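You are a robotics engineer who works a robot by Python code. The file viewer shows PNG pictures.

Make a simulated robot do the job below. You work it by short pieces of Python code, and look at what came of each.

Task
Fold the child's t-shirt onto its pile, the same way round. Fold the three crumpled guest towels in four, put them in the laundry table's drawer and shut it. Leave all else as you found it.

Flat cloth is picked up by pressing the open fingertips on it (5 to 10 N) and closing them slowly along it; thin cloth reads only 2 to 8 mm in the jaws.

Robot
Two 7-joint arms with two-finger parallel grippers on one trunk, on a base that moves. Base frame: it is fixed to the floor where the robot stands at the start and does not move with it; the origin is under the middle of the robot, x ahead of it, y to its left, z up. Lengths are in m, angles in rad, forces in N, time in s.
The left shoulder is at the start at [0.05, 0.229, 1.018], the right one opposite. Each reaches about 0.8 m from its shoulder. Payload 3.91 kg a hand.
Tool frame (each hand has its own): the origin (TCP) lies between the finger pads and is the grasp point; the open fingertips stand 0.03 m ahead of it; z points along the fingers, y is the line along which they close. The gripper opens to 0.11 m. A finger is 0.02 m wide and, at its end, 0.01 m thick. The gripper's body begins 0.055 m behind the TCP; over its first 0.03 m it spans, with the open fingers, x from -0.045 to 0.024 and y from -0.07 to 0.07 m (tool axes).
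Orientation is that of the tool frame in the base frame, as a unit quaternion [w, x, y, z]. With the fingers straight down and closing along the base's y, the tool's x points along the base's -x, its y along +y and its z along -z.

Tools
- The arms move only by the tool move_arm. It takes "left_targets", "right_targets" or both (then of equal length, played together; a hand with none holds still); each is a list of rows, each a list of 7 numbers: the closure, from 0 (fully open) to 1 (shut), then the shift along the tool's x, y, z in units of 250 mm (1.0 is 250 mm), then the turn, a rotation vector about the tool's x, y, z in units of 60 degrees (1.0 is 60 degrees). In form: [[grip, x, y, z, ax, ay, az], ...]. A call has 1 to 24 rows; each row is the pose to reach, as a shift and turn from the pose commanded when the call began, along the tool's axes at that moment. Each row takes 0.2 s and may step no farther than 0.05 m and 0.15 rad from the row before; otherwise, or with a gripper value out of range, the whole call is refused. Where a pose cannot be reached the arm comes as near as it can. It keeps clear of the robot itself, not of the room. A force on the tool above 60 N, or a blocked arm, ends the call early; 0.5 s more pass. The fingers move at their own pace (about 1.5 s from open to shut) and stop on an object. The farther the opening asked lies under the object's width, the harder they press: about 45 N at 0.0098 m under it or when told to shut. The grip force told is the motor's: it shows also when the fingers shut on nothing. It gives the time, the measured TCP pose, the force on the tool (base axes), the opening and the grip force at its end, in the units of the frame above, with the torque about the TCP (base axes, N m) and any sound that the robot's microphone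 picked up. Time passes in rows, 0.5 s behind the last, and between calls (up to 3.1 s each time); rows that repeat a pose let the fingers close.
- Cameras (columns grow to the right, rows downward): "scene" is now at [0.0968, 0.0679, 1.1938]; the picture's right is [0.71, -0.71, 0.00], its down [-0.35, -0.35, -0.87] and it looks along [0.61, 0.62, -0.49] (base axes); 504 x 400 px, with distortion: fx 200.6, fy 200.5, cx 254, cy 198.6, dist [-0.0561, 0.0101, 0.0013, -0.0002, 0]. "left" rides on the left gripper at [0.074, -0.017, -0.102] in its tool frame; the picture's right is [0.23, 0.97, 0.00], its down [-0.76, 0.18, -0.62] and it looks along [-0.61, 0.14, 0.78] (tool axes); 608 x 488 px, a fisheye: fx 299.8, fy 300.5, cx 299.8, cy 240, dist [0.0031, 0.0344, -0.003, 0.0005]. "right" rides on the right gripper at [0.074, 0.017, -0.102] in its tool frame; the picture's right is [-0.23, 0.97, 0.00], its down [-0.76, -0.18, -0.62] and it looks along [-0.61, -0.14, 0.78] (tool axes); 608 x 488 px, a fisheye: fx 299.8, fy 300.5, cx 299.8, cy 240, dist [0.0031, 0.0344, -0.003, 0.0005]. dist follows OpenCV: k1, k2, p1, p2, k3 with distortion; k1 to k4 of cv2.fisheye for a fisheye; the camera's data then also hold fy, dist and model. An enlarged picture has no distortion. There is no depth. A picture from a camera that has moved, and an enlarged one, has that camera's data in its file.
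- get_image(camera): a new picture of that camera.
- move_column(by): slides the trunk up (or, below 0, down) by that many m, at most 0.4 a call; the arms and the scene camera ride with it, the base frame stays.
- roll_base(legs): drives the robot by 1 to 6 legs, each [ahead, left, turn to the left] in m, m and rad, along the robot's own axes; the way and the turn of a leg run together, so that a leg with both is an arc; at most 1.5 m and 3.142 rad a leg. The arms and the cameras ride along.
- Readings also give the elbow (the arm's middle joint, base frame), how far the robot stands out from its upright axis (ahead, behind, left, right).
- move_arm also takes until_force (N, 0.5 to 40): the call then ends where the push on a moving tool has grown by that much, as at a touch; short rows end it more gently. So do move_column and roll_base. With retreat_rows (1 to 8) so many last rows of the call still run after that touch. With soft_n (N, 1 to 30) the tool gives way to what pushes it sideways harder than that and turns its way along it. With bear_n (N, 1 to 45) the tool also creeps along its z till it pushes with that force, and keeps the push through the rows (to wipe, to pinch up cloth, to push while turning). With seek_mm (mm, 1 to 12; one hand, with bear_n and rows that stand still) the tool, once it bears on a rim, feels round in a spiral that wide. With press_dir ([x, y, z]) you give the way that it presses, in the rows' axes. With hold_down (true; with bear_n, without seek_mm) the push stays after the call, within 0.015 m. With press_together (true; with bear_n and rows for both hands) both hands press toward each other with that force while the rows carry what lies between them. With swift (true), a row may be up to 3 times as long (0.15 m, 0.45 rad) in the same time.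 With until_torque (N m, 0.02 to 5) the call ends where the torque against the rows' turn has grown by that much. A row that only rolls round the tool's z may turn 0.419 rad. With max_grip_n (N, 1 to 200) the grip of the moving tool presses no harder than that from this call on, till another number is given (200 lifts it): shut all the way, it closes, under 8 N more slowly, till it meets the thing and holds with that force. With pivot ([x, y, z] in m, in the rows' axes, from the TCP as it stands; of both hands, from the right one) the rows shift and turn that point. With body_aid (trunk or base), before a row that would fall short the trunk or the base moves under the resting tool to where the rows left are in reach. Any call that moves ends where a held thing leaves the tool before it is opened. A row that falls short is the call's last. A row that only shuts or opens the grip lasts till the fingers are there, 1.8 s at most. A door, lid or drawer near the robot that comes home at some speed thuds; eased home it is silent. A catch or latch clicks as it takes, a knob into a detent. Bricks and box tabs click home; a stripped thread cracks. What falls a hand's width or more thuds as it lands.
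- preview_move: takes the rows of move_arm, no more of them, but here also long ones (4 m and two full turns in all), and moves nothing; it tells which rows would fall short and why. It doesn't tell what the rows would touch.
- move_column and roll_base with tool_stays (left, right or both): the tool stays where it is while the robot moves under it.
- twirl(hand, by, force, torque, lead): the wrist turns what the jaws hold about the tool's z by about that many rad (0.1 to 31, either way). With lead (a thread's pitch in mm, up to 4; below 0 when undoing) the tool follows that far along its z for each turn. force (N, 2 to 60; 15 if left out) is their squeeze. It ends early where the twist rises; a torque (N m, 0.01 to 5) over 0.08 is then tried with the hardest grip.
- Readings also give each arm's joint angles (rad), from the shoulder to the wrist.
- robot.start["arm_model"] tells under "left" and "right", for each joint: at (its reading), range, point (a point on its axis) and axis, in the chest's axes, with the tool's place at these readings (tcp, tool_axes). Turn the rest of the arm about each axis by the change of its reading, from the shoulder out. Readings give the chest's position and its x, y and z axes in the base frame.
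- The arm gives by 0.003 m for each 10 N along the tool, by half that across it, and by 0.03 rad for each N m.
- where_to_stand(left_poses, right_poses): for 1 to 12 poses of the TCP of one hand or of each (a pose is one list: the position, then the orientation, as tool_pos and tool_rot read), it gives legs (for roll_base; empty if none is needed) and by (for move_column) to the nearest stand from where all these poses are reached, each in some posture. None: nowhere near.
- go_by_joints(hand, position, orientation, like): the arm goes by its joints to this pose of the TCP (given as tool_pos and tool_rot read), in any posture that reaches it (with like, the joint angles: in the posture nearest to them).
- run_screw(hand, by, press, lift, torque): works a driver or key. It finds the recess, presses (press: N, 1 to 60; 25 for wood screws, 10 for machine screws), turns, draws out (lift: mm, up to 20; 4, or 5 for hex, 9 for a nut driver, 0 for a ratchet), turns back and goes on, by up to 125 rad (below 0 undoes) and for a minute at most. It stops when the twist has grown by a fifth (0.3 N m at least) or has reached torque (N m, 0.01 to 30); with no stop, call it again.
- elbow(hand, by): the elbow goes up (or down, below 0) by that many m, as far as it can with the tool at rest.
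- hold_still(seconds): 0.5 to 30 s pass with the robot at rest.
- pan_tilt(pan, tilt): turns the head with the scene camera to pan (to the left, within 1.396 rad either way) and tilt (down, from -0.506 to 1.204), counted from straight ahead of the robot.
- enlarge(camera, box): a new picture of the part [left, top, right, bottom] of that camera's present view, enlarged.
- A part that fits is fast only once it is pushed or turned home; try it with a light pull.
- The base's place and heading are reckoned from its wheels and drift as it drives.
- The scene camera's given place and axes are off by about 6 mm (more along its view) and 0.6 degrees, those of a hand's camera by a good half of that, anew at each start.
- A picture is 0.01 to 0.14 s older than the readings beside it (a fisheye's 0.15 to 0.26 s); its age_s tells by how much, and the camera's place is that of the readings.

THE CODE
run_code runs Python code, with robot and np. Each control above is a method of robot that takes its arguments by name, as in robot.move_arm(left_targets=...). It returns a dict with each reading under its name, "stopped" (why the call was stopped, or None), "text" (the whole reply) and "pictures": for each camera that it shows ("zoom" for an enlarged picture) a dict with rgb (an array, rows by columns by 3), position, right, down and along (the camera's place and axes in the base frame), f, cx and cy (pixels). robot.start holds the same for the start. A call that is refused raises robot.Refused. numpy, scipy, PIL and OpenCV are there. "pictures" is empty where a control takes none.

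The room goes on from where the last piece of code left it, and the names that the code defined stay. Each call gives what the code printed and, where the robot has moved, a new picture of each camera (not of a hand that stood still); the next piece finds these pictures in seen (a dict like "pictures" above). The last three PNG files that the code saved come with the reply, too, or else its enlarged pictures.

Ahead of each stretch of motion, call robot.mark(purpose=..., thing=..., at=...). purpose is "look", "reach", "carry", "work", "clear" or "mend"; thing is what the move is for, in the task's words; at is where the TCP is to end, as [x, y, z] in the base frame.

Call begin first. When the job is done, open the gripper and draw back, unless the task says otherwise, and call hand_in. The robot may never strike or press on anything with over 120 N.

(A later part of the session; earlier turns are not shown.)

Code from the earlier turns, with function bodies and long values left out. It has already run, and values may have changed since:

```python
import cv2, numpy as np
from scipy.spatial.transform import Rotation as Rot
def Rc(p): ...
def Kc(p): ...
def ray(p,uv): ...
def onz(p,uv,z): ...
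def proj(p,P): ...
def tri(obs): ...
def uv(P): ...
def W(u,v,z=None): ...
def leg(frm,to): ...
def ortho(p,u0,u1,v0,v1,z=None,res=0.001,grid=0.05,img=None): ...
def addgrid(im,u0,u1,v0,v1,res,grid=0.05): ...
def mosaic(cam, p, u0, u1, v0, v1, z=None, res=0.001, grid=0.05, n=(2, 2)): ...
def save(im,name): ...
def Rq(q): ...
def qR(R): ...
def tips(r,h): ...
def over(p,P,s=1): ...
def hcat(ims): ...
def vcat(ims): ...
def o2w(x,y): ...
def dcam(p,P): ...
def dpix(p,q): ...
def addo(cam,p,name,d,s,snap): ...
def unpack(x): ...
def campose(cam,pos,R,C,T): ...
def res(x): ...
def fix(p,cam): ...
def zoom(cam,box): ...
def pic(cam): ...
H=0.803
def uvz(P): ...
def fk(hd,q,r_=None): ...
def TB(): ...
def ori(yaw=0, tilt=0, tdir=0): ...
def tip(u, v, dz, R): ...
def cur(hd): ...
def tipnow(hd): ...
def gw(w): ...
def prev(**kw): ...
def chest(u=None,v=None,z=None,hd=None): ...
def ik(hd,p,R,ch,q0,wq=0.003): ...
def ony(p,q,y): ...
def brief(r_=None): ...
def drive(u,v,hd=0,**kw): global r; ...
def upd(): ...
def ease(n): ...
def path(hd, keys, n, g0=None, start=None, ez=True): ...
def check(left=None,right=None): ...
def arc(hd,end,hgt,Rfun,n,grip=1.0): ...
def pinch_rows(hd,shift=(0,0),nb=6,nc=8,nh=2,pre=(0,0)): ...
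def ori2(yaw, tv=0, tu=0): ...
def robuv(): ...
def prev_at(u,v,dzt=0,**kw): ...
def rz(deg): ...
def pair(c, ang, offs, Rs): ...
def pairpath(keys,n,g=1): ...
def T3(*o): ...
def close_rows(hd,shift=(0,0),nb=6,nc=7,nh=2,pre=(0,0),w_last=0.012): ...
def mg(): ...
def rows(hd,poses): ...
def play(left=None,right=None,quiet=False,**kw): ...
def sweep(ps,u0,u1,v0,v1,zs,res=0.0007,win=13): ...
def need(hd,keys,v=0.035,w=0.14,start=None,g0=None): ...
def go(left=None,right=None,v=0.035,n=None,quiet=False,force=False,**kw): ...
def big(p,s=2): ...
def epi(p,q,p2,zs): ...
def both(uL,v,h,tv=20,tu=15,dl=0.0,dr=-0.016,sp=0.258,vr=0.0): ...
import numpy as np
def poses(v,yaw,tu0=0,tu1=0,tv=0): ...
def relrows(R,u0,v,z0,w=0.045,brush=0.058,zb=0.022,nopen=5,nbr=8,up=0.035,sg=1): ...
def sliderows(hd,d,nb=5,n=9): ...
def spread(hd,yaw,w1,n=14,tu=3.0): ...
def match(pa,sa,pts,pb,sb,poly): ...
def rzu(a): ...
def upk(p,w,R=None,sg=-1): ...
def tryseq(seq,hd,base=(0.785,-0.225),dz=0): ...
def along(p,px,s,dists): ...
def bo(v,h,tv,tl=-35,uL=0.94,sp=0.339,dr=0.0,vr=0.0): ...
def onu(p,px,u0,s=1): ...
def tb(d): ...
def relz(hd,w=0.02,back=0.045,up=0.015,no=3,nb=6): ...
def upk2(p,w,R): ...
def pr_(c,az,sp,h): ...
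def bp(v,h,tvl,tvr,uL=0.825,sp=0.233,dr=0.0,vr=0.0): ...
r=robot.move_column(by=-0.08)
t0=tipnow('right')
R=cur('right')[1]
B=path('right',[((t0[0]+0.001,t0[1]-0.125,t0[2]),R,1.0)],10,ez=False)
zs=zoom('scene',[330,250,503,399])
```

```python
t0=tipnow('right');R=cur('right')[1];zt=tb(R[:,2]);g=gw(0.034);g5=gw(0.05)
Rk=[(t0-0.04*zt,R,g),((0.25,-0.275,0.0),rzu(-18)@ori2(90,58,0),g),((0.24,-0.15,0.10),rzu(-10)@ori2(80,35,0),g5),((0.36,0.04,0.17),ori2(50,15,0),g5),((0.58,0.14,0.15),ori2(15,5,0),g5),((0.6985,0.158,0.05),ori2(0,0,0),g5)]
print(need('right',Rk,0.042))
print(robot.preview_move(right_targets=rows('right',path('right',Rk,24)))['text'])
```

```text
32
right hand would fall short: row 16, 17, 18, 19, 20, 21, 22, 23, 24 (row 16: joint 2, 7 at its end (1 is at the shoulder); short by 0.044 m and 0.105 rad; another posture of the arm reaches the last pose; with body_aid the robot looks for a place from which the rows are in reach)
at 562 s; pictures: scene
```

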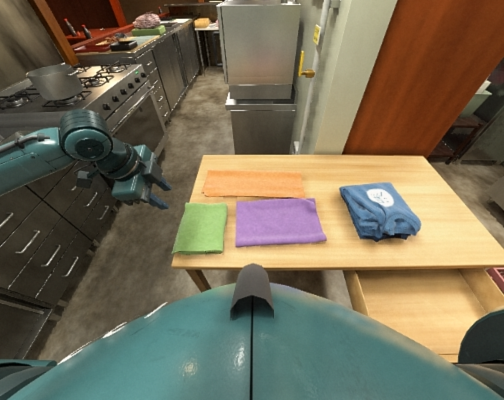

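```python
am=robot.start['arm_model']['right'];print(am.keys() if isinstance(am,dict) else type(am))
try: print([j['range'] for j in am['joints']])
except Exception as e: print(am)
cands={
'a':[(t0-0.04*zt,R,g),((0.26,-0.275,0.02),R,g),((0.28,-0.10,0.06),rzu(-18)@ori2(88,55,0),g5),((0.30,-0.02,0.10),rzu(-18)@ori2(85,42,0),g5),((0.40,0.08,0.17),ori2(50,25,0),g5),((0.55,0.15,0.15),ori2(22,10,0),g5),((0.6985,0.158,0.05),ori2(0,0,0),g5)],
'b':[(t0-0.04*zt,R,g),((0.26,-0.275,0.02),R,g),((0.27,-0.08,0.08),rzu(-10)@ori2(90,50,0),g5),((0.38,0.12,0.17),ori2(80,25,0),g5),((0.56,0.17,0.15),ori2(45,8,0),g5),((0.6985,0.158,0.05),ori2(0,0,0),g5)],
'c':[(t0-0.04*zt,R,g),((0.25,-0.275,0.02),R,g),((0.22,-0.08,0.08),ori2(90,35,0),g5),((0.36,0.12,0.17),ori2(100,15,0),g5),((0.56,0.17,0.15),ori2(140,5,0),g5),((0.6985,0.158,0.05),ori2(179.9,0,0),g5)]}
for k_,v_ in cands.items():
    print(k_,need('right',v_,0.042),robot.preview_move(right_targets=rows('right',path('right',v_,24)))['text'])
```

```text
dict_keys(['at', 'range', 'point', 'axis', 'slides', 'tcp', 'tool_axes'])
{'at': [1.78216, 0.19094, -1.42942, 1.79298, -1.33361, 1.69576, -1.5118], 'range': [[-1.15192, 2.96706], [-0.40143, 2.56563], [-2.56563, 2.56563], [0.03491, 2.51327], [-2.86234, 2.86234], [-2.00713, 2.00713], [-3.00197, 3.00197]], 'point': [[0.05, -0.1646, 0.0], [0.05, -0.229, 0.0], [0.1393, -0.2467, 0.0191], [0.3507, -0.2684, 0.0674], [0.3642, -0.1728, 0.0844], [0.3518, 0.0292, 0.1104], [0.3521, 0.0293, 0.0554]], 'axis': [[0.0, -1.0, 0.0], [0.2097, 0.0, -0.9778], [0.96, -0.1898, 0.2059], [-0.2338, -0.1383, 0.9624], [-0.0611, 0.99, 0.1274], [-0.9981, -0.0607, -0.0069], [0.0068, 0.0031, -1.0]], 'slides': [False, False, False, False, False, False, False], 'tcp': [0.353, 0.0298, -0.0796], 'tool_axes': [[-1.0, -0.0017, -0.0068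], [-0.0017, 1.0, 0.0031], [0.0068, 0.0031, -1.0]]}
a 34 every row is in reach
b 37 right hand would fall short: row 19, 20, 21, 22, 23, 24 (row 19: joint 1, 2 at its end (1 is at the shoulder); short by 0.022 m and 0.087 rad; another posture of the arm reaches the last pose; with body_aid the robot looks for a place from which the rows are in reach)
c 38 right hand would fall short: row 12, 13, 14, 15, 16, 17, 18, 19, 20, 21, 22, 23, 24 (row 12: joint 2, 7 at its end (1 is at the shoulder); short by 0.008 m and 0.017 rad; another posture of the arm reaches the last pose; with body_aid the robot looks for a place from which the rows are in reach)
at 562 s; pictures: scene
```

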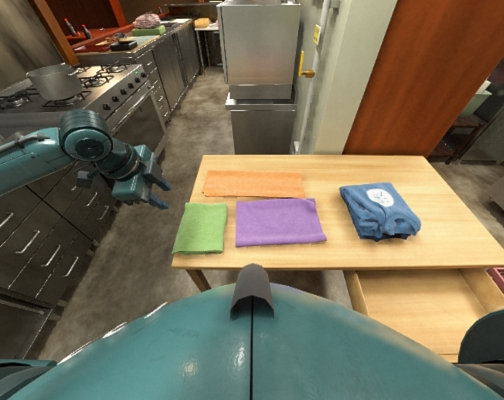

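```python
robot.mark(purpose='reach',thing='purple guest towel',at=list(tip(0.6985,0.158,0.005,ori2(0,0,0))))
p,R=cur('right');play(None,[(p,R,g)]*2,quiet=True)
ok=go(right=cands['a'],v=0.042)
pr=pic('right');save(mosaic('right',pr,0.53,0.87,0.03,0.28,z=H+0.007,res=0.0004,n=(2,1)),'a.png');print(uvz(np.array(r['right_elbow']))[0]-[0,0,H])
```

```text
t=572.9 stopped=None
 left tip(u,v,dz)=[0.9914, 0.0983, 0.1888] F=[-0.5, -0.2, -0.1] w=0.0403 gf=0.0 q=[1.32, 1.11, -1.28, 2.14, 1.38, -1.4, -0.52]
 right tip(u,v,dz)=[0.6971, 0.1597, 0.0502] F=[0.1, -0.4, 0.1] w=0.0508 gf=0.1 q=[1.08, 0.35, -1.26, 1.44, 1.1, -1.63, 1.01]
  > right joints allow a turn about the tool's z of: [2.443, -4.014]
  > stops so far: 1
[ 0.4556 -0.018   0.2621]
at 573 s; pictures: scene, right, a.png
```

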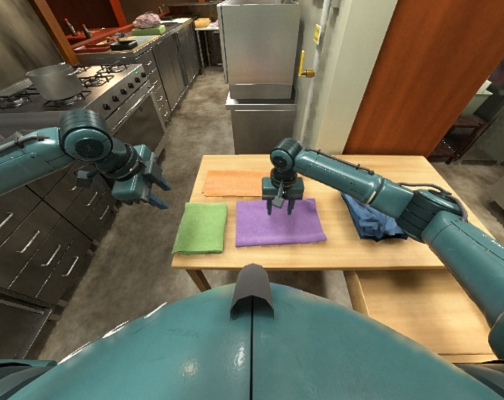

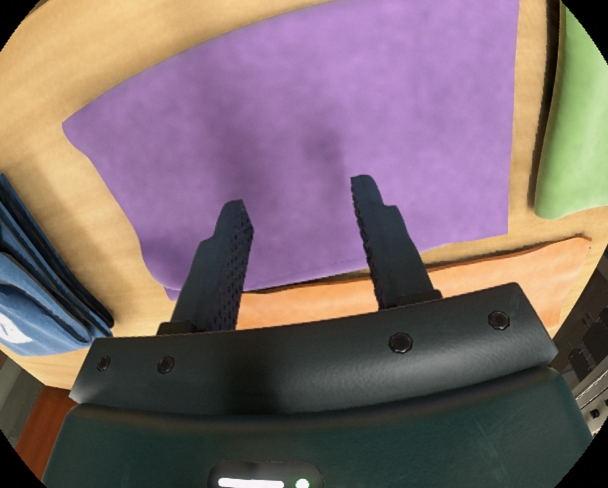

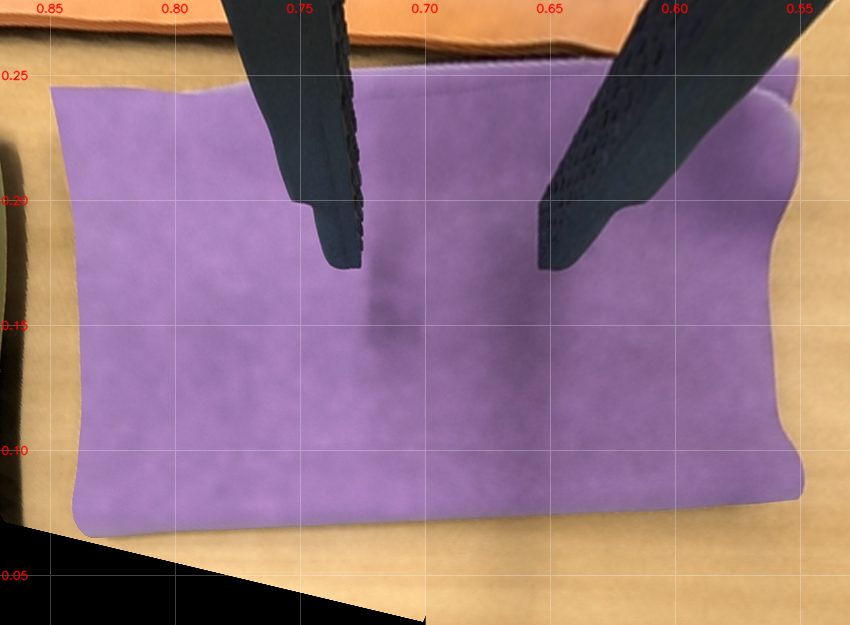

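```python
R0=ori2(0,0,0)
go(right=[((0.699,0.163,0.017),R0,g5)],n=3,quiet=True)
B=close_rows('right',shift=(0,0),nb=5,nc=8,nh=2,w_last=0.014)
play(None,B,bear_n=7)
ps=pic('scene');zs=zoom('scene',[220,180,340,260]);save(big(zs,2),'a.png')
```

```text
t=579.4 stopped=None
 left tip(u,v,dz)=[0.9915, 0.0979, 0.1891] F=[-0.1, 0.1, -0.1] w=0.0403 gf=0.0 q=[1.32, 1.11, -1.28, 2.14, 1.38, -1.4, -0.52]
 right tip(u,v,dz)=[0.6993, 0.1638, 0.0069] F=[-0.3, -1.5, 7.0] w=0.0080 gf=40.2 q=[1.03, 0.32, -1.28, 1.34, 1.05, -1.54, 0.95]
  > right joints allow a turn about the tool's z of: [2.793, -4.014]
  > stops so far: 1
at 579 s; pictures: scene, right, a.png
```

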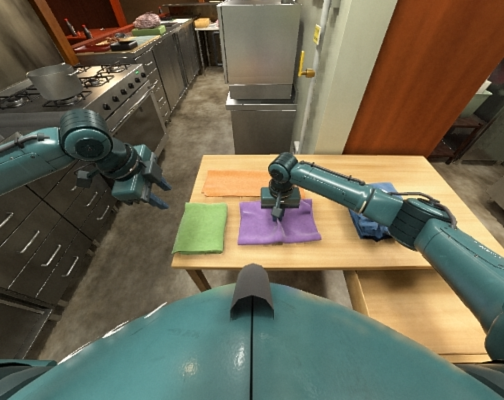

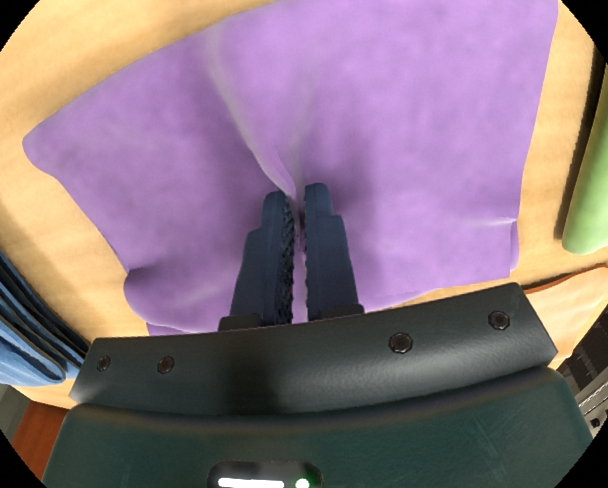

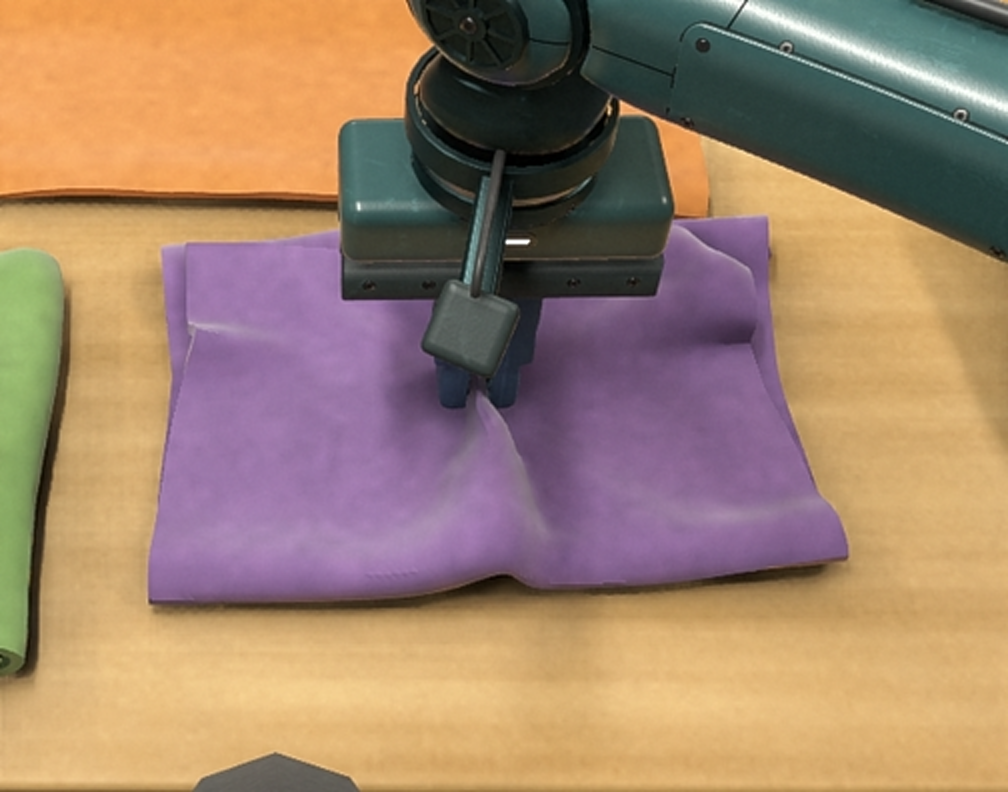

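```python
robot.mark(purpose='work',thing='purple guest towel',at=list(tip(0.69,0.14,0.18,R0)))
go(right=[((0.697,0.155,0.08),R0,1),((0.69,0.14,0.18),R0,1)],n=12)
ps=pic('scene');zs=zoom('scene',[225,160,345,270]);save(big(zs,2),'a.png')
pl=pic('left');q=proj(pl,[W(0.69,0.14,H+0.1)])[0];print(q);zl=zoom('left',[q[0]-110,q[1]-110,q[0]+110,q[1]+110]);save(big(zl,1.3),'b.png')
```

```text
t=582.2 stopped=None
 left tip(u,v,dz)=[0.9915, 0.0983, 0.1889] F=[-0.4, -0.6, 0.1] w=0.0403 gf=0.1 q=[1.32, 1.11, -1.28, 2.14, 1.39, -1.4, -0.52]
 right tip(u,v,dz)=[0.6888, 0.1396, 0.1767] F=[0.4, -0.3, -0.6] w=0.0077 gf=39.1 q=[1.35, 0.44, -1.27, 1.63, 1.38, -1.78, 1.14]
  > right joints allow a turn about the tool's z of: [1.92, -4.014]
  > stops so far: 1
[257.5435 307.1577]
at 583 s; pictures: scene, right, a.png, b.png
```

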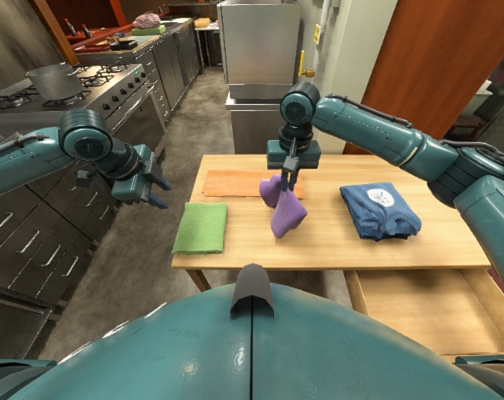

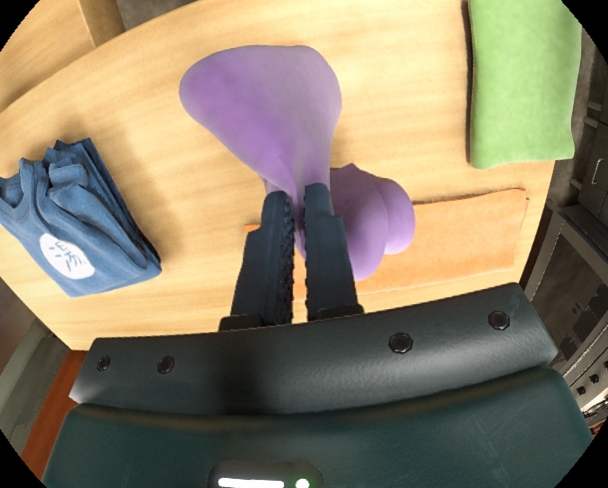

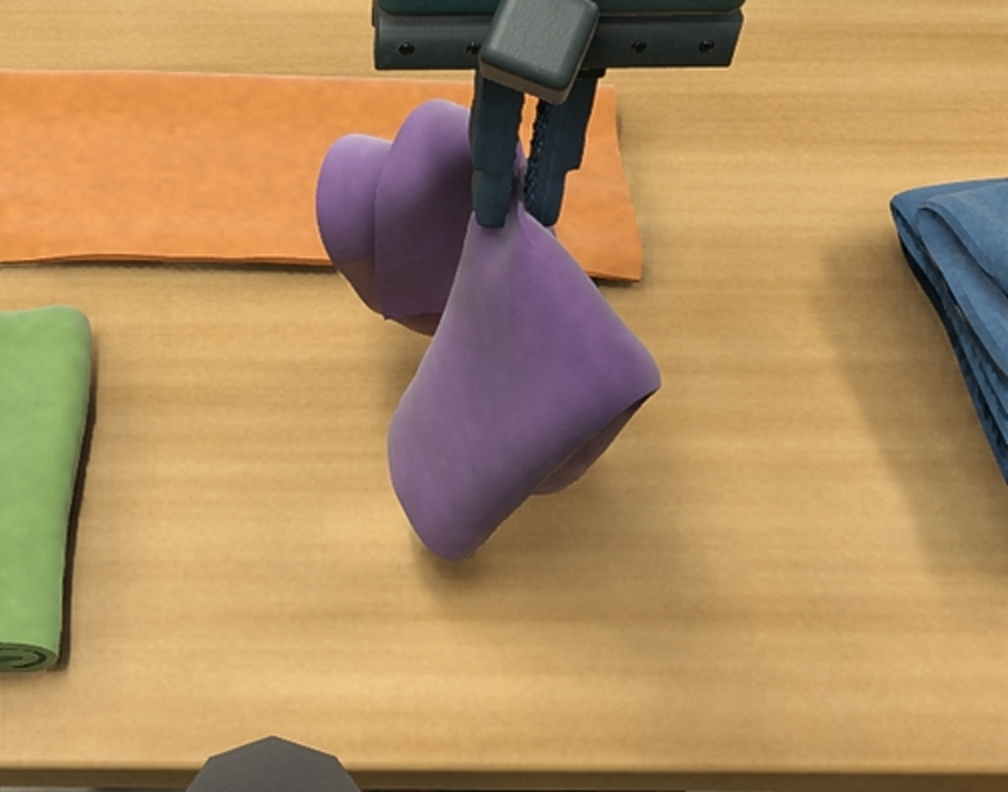

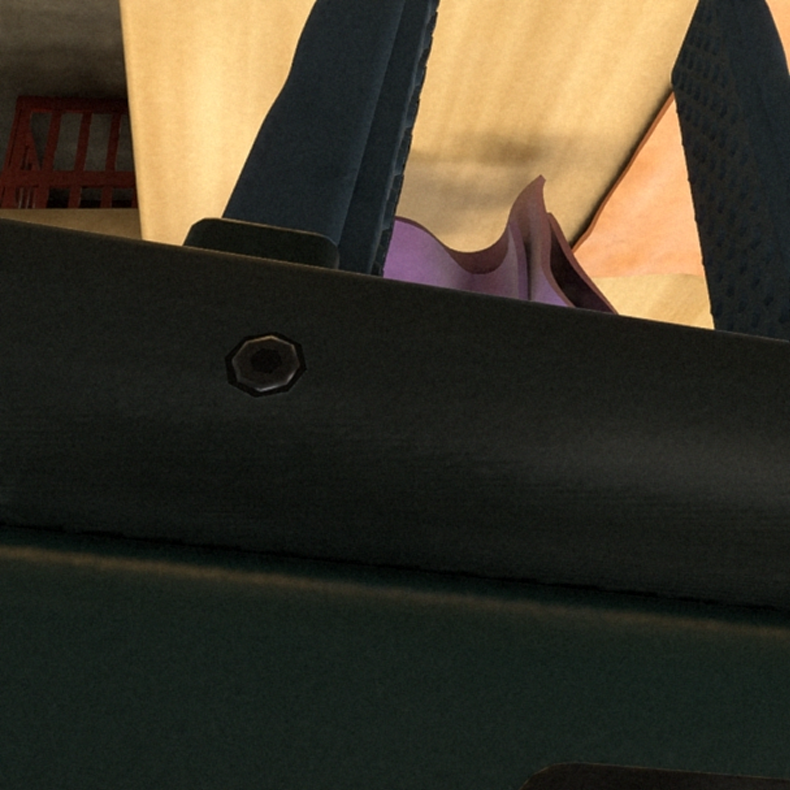

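```python
RV=rzu(10)@ori2(-90,0,-72)
robot.mark(purpose='mend',thing='purple guest towel',at=list(tip(0.83,0.12,0.115,RV)))
ok=go(left=[((0.83,0.12,0.115),RV,gw(0.09))],n=10)
pl=pic('left');q=proj(pl,[W(0.69,0.14,H+0.1)])[0];print(q);zl=zoom('left',[q[0]-140,max(0,q[1]-140),q[0]+140,q[1]+140]);save(np.ascontiguousarray(big(zl,1.6)),'b.png')
ps=pic('scene');zs=zoom('scene',[245,165,325,245]);save(big(zs,2),'a.png')
zr=zoom('right',[160,30,430,300]);save(big(zr,1.4),'c.png')
```

```text
t=585.1 stopped=None
 left tip(u,v,dz)=[0.8296, 0.1204, 0.1145] F=[-0.3, -0.7, 0.1] w=0.0896 gf=0.1 q=[0.65, 0.85, -1.04, 1.72, 2.21, -0.66, -1.37]
 right tip(u,v,dz)=[0.6888, 0.1396, 0.1762] F=[0.4, -0.7, -0.5] w=0.0077 gf=39.1 q=[1.35, 0.44, -1.27, 1.63, 1.38, -1.77, 1.15]
  > left joints allow a turn about the tool's z of: [1.745, -4.712]
  > stops so far: 1
[288.23   145.8967]
at 586 s; pictures: scene, left, b.png, a.png, c.png
```

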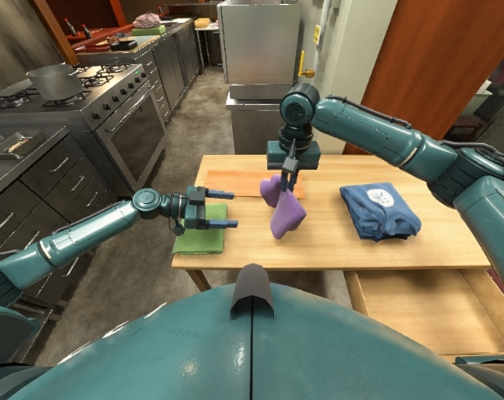

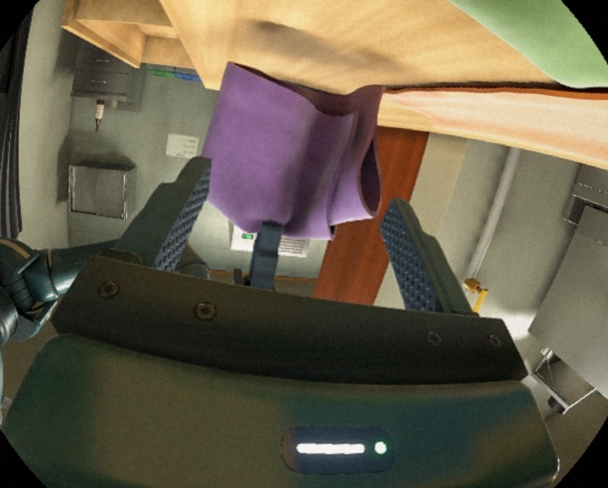

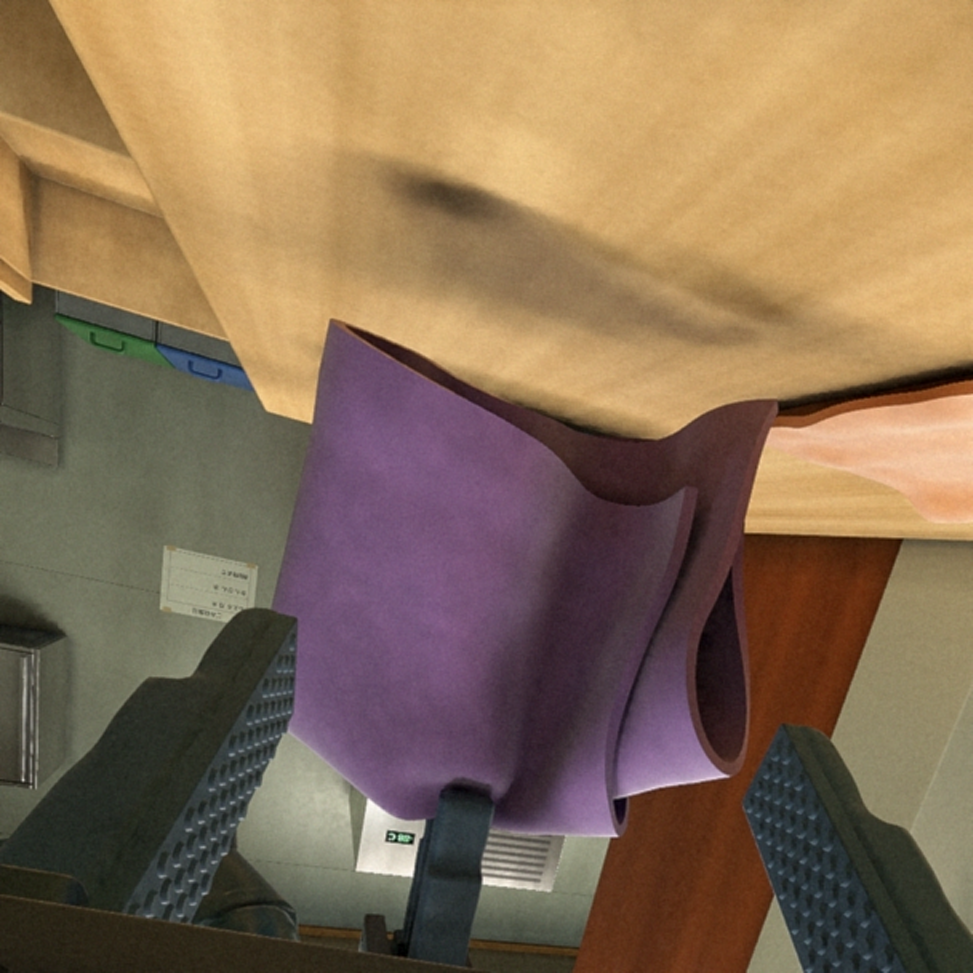

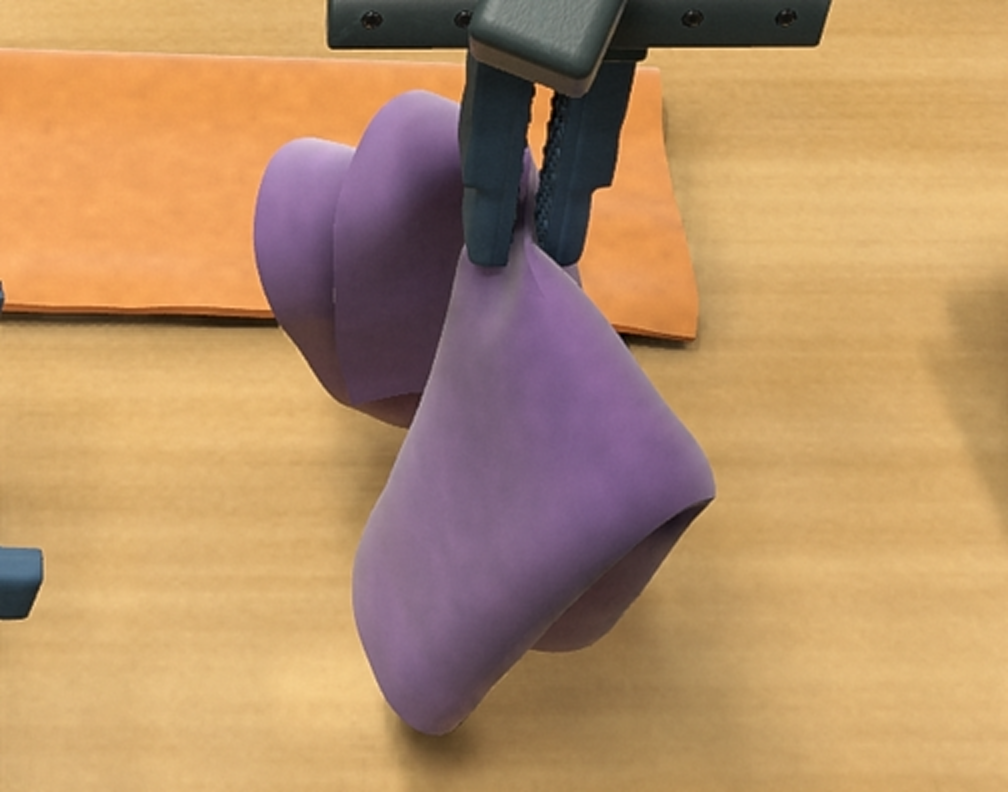

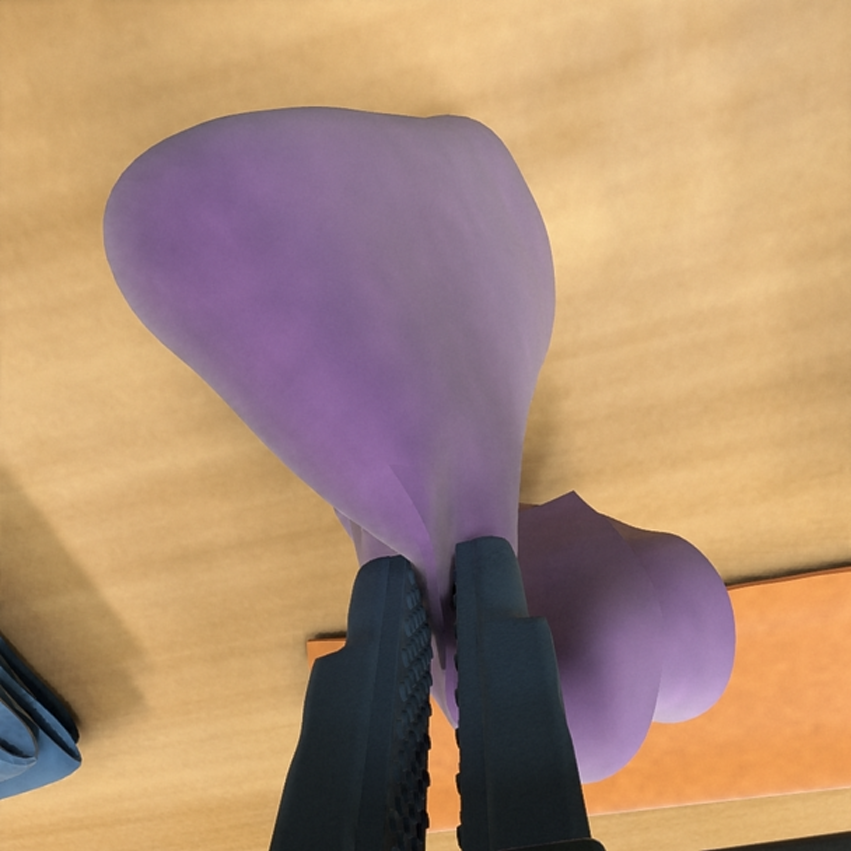

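```python
print('pinch',tipnow('right'))
Tm=T3((zl,(617,833),1.6),(zs,(420,92),2),(zr,(592,780),1.4))
Lm=T3((zl,(732,774),1.6),(zs,(305,138),2),(zr,(685,718),1.4))
T1=T3((zl,(688,488),1.6),(zs,(352,402),2))
T3((zl,(688,488),1.6),(zr,(574,492),1.4))
T3((zl,(773,402),1.6),(zr,(574,492),1.4))
N1=T3((zl,(333,321),1.6),(zs,(440,733),2))
Nm=T3((zs,(714,495),2),(zr,(105,222),1.4))
t=tipnow('right')+[0,0,0.012]
for nm,x in[('Tm',Tm),('Lm',Lm),('T1',T1),('N1',N1),('Nm',Nm)]: print(nm,round(np.linalg.norm(x-t),3))
```

```text
pinch [0.6888 0.1396 0.1762]
[0.7122 0.197  0.1778] [0.0006 0.0014 0.0011]
[0.7428 0.2184 0.1404] [0.0007 0.0014 0.0011]
[0.7271 0.1817 0.0573] [0.001 0.001]
[0.7261 0.1828 0.0577] [0.0001 0.0001]
[0.7292 0.1991 0.0285] [0.0021 0.0021]
[0.7057 0.0718 0.038 ] [0.0017 0.0017]
[0.6473 0.0694 0.1547] [0. 0.]
Tm 0.063
Lm 0.107
T1 0.143
N1 0.166
Nm 0.088
at 586 s; pictures: none, as the robot has not moved
```

```python
R85=ori2(85,0,0)
robot.mark(purpose='mend',thing='purple guest towel',at=list(tip(0.66,0.16,0.27,R85)))
ok=go(right=[((0.66,0.16,0.27),R85,1)],left=[((0.825,0.115,0.125),rzu(3)@ori2(-90,0,-80),gw(0.035))],n=14)
r=robot.hold_still(seconds=1.5)
pl=pic('left');q=proj(pl,[W(0.72,0.13,H+0.13)])[0];print(q);zl=zoom('left',[q[0]-130,max(0,q[1]-130),q[0]+130,q[1]+130]);save(big(zl,1.5),'b.png')
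ps=pic('scene');q=proj(ps,[W(0.68,0.14,H+0.17)])[0];zs=zoom('scene',[q[0]-48,q[1]-40,q[0]+48,q[1]+40]);save(big(zs,2),'a.png')
```

```text
t=589.7 stopped=None
 left tip(u,v,dz)=[0.8255, 0.1149, 0.1256] F=[-0.6, -0.1, 0.4] w=0.0347 gf=0.0 q=[0.6, 0.77, -0.93, 1.6, 2.36, -0.87, -1.56]
 right tip(u,v,dz)=[0.6608, 0.1599, 0.2699] F=[0.2, -0.2, -0.6] w=0.0070 gf=36.7 q=[1.66, 0.49, -1.41, 1.52, 1.65, -1.78, -0.44]
  > left joints allow a turn about the tool's z of: [1.571, -4.887]
  > right joints allow a turn about the tool's z of: [3.491, -2.443]
  > stops so far: 1
[305.4521 157.4997]
at 592 s; pictures: scene, right, left, b.png, a.png
```

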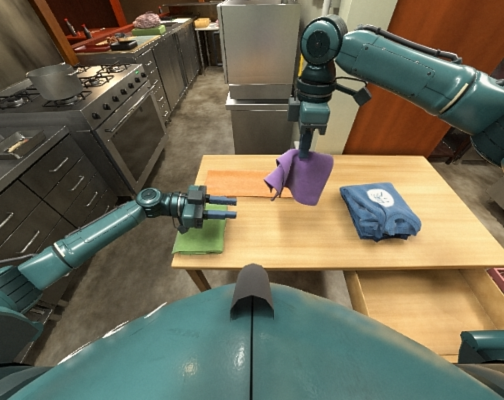

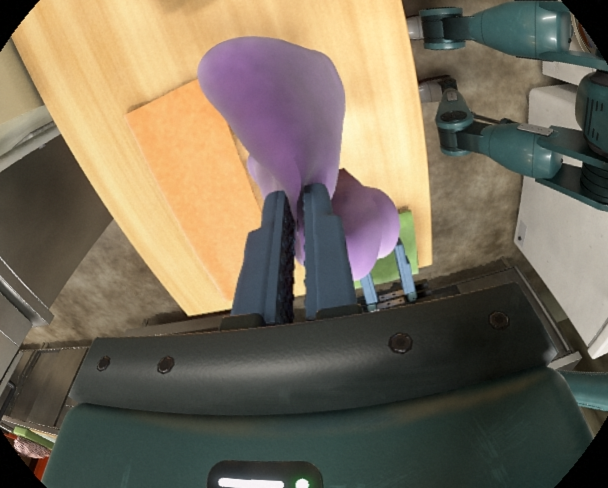

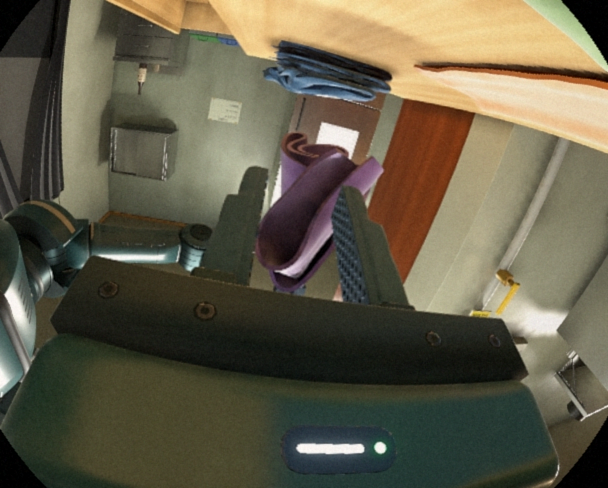

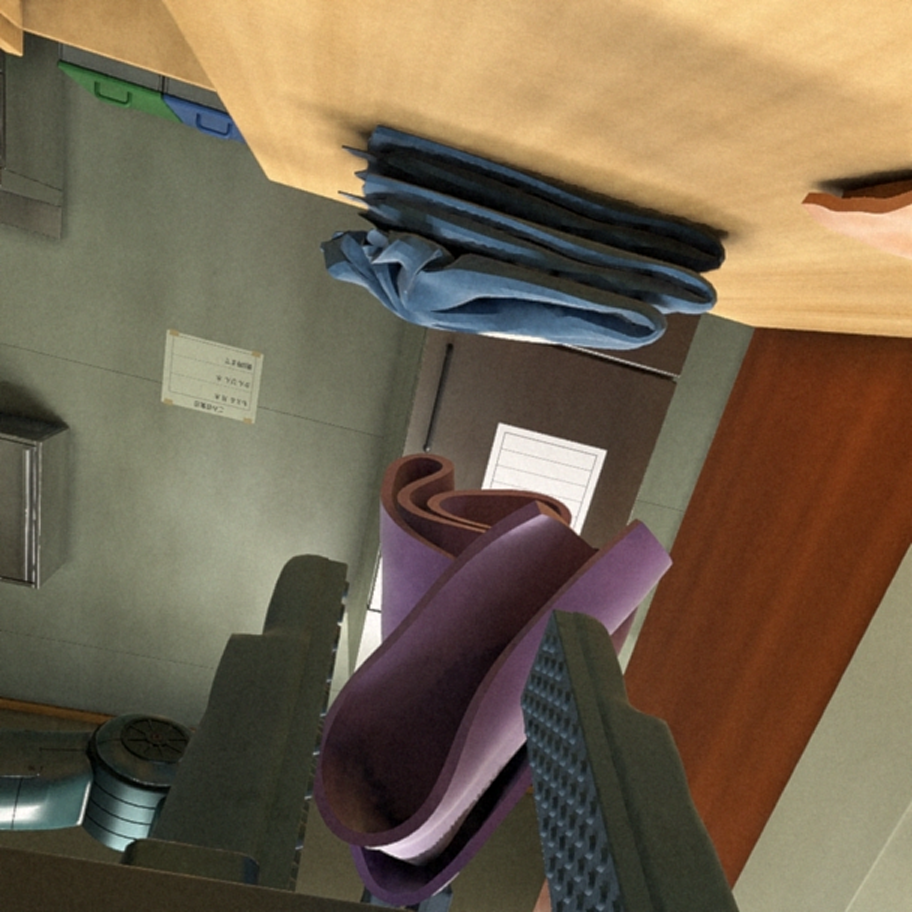

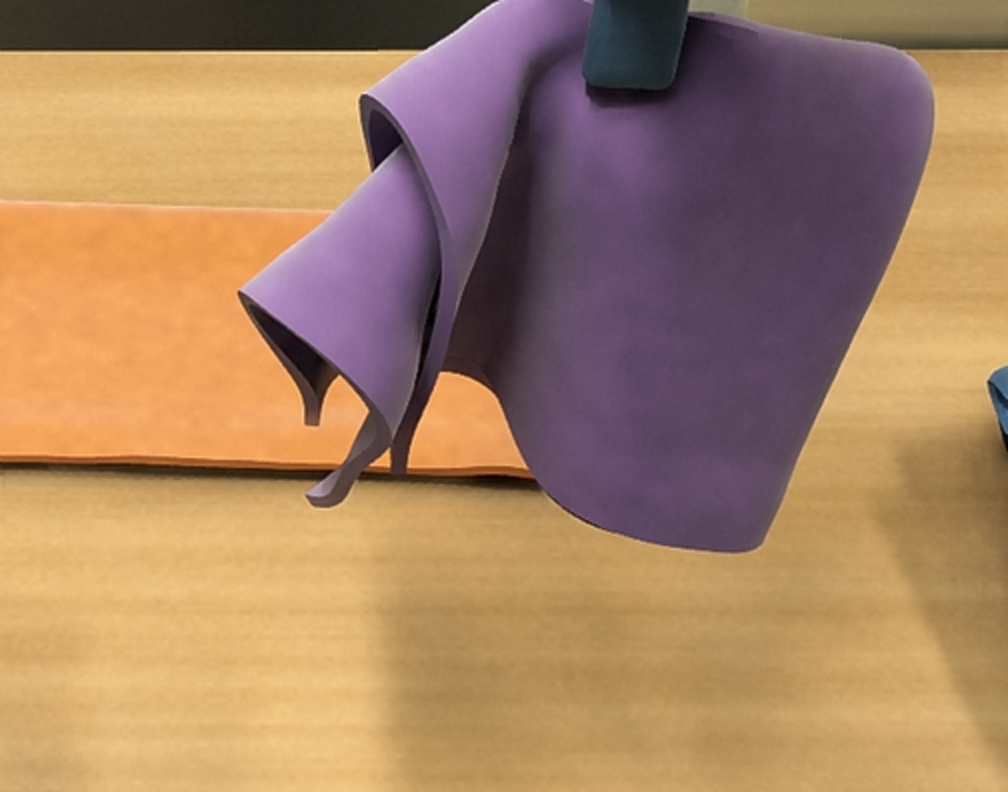

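```python
L1=T3((zl,(540,507),1.5),(zs,(310,496),2))
T3((zl,(540,507),1.5),(zs,(335,503),2))
T3((zl,(640,521),1.5),(zs,(312,424),2))
T3((zl,(670,562),1.5),(zs,(312,424),2))
match(zl,1.5,[(500,530),(460,565),(400,630),(345,690),(320,750)],zs,2,[(308,496),(340,470),(372,420),(375,405),(350,375),(310,340),(270,312)])
match(zl,1.5,[(500,530),(460,565),(400,630),(345,690),(320,750)],zs,2,[(335,503),(355,478),(390,440),(385,415),(350,375),(310,340),(270,312)])
z=zoom('scene',[q[0]-30,q[1]-10,q[0]-2,q[1]+18]);save(big(z,1.6),'a.png')
z2=zoom('left',[300,130,400,220]);save(big(z2,1.4),'b.png')
```

```text
[0.7288 0.1522 0.1165] [0.0003 0.0003]
[0.7221 0.1523 0.1162] [0.0018 0.0018]
[0.7263 0.1831 0.1144] [0.0003 0.0003]
[0.7293 0.1887 0.1184] [0.0071 0.0071]
(500, 530) [308. 496.] [0.7301 0.1432 0.1256] [0.0013 0.0013]
(460, 565) [308. 496.] [0.7313 0.1338 0.1371] [0.0008 0.0008]
(400, 630) [331. 477.] [0.7274 0.1209 0.1606] [0. 0.]
(345, 690) [352. 451.] [0.7243 0.1084 0.1847] [0.0001 0.0001]
(320, 750) [368. 397.] [0.7224 0.1044 0.2085] [0.0001 0.0001]
(500, 530) [341. 495.] [0.7209 0.1442 0.1265] [0. 0.]
(460, 565) [345. 490.] [0.7212 0.1351 0.1391] [0. 0.]
(400, 630) [367. 465.] [0.718  0.1222 0.1639] [0. 0.]
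(345, 690) [389. 437.] [0.7152 0.1092 0.1888] [0. 0.]
(320, 750) [368. 396.] [0.7224 0.1045 0.2086] [0.0001 0.0001]
at 592 s; pictures: a.png, b.png
```

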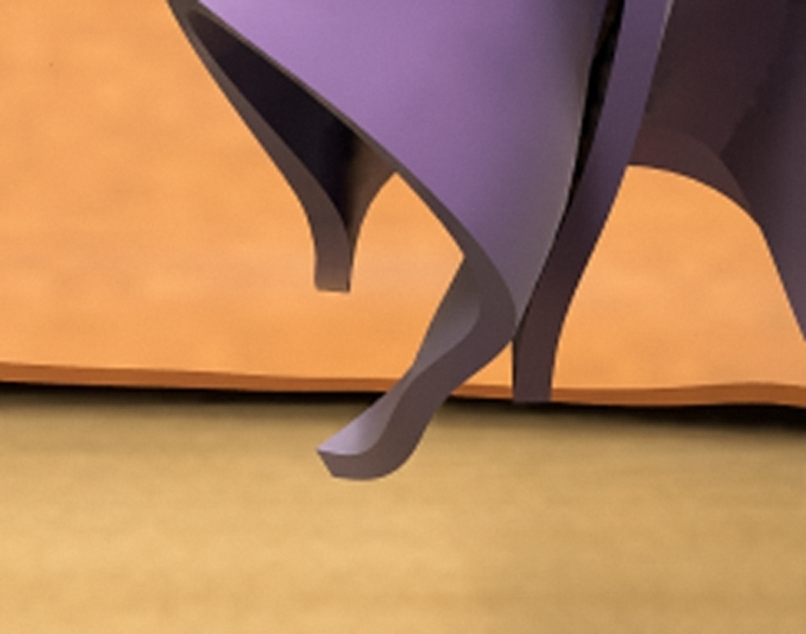

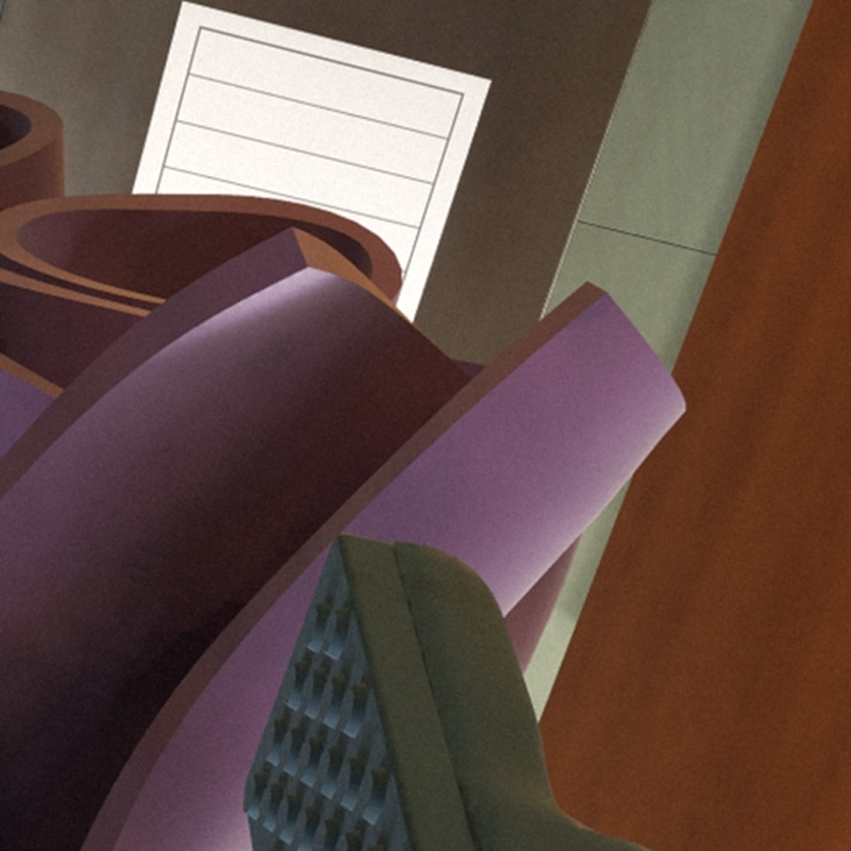

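```python
def rollz(R,a): return R@Rot.from_euler('z',a,degrees=True).as_matrix()
for rl in (80,70):
  for az in (0,10):
    RE=rollz(rzu(az)@ori2(-90,0,-108),rl)
    ks=[((0.765,0.145,0.20),RE,gw(0.04))]
    print(rl,az,np.round(tb(RE[:,0]),2),robot.preview_move(left_targets=rows('left',path('left',ks,10)+[(tip(0.712,0.147,0.2,RE),RE,0.6)]))['text'])
```

```text
80 0 [-0.05  0.98 -0.17] every row is in reach
80 10 [ 0.12  0.98 -0.17] every row is in reach
70 0 [-0.11  0.94 -0.33] every row is in reach
70 10 [ 0.06  0.94 -0.33] every row is in reach
at 592 s; pictures: scene
```

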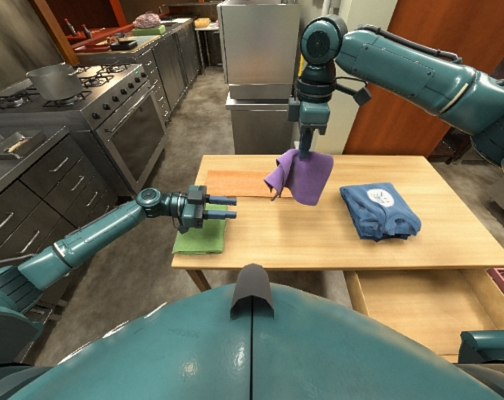

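```python
RE=rollz(rzu(5)@ori2(-90,0,-108),82)
robot.mark(purpose='reach',thing='purple guest towel corner',at=list(tip(0.712,0.147,0.2,RE)))
ok=go(left=[((0.762,0.143,0.193),RE,gw(0.04))],right=[((0.66,0.16,0.34),R85,1)],n=12)
r=robot.hold_still(seconds=1.0)
pl=pic('left');q=proj(pl,[W(0.725,0.152,H+0.195)])[0];print(q);zl=zoom('left',[q[0]-100,max(0,q[1]-100),q[0]+100,q[1]+100]);im=big(zl,1.5)
p_=proj(zl,[W(0.728,0.152,H+0.187)])[0]*1.5;cv2.circle(im,(int(p_[0]),int(p_[1])),5,(255,0,0),1);save(im,'b.png')
ps=pic('scene');q=proj(ps,[W(0.72,0.15,H+0.21)])[0];zs=zoom('scene',[q[0]-28,q[1]-22,q[0]+28,q[1]+22]);im=big(zs,2)
p_=proj(zs,[W(0.728,0.152,H+0.187)])[0]*2;cv2.circle(im,(int(p_[0]),int(p_[1])),5,(255,0,0),1);save(im,'a.png')
```

```text
t=594.9 stopped=None
 left tip(u,v,dz)=[0.762, 0.1415, 0.1929] F=[-0.5, 0.0, 0.1] w=0.0406 gf=0.1 q=[0.34, 0.16, -0.31, 1.4, 2.12, -1.2, -3.02]
 right tip(u,v,dz)=[0.6602, 0.1603, 0.3403] F=[-0.1, -0.1, -0.5] w=0.0070 gf=36.8 q=[1.89, 0.46, -1.52, 1.43, 1.83, -1.8, -0.48]
  > left joints allow a turn about the tool's z of: [0.0, -6.283]
  > right joints allow a turn about the tool's z of: [3.84, -2.443]
  > stops so far: 1
[290.4657 147.2624]
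at 596 s; pictures: scene, right, left, b.png, a.png
```

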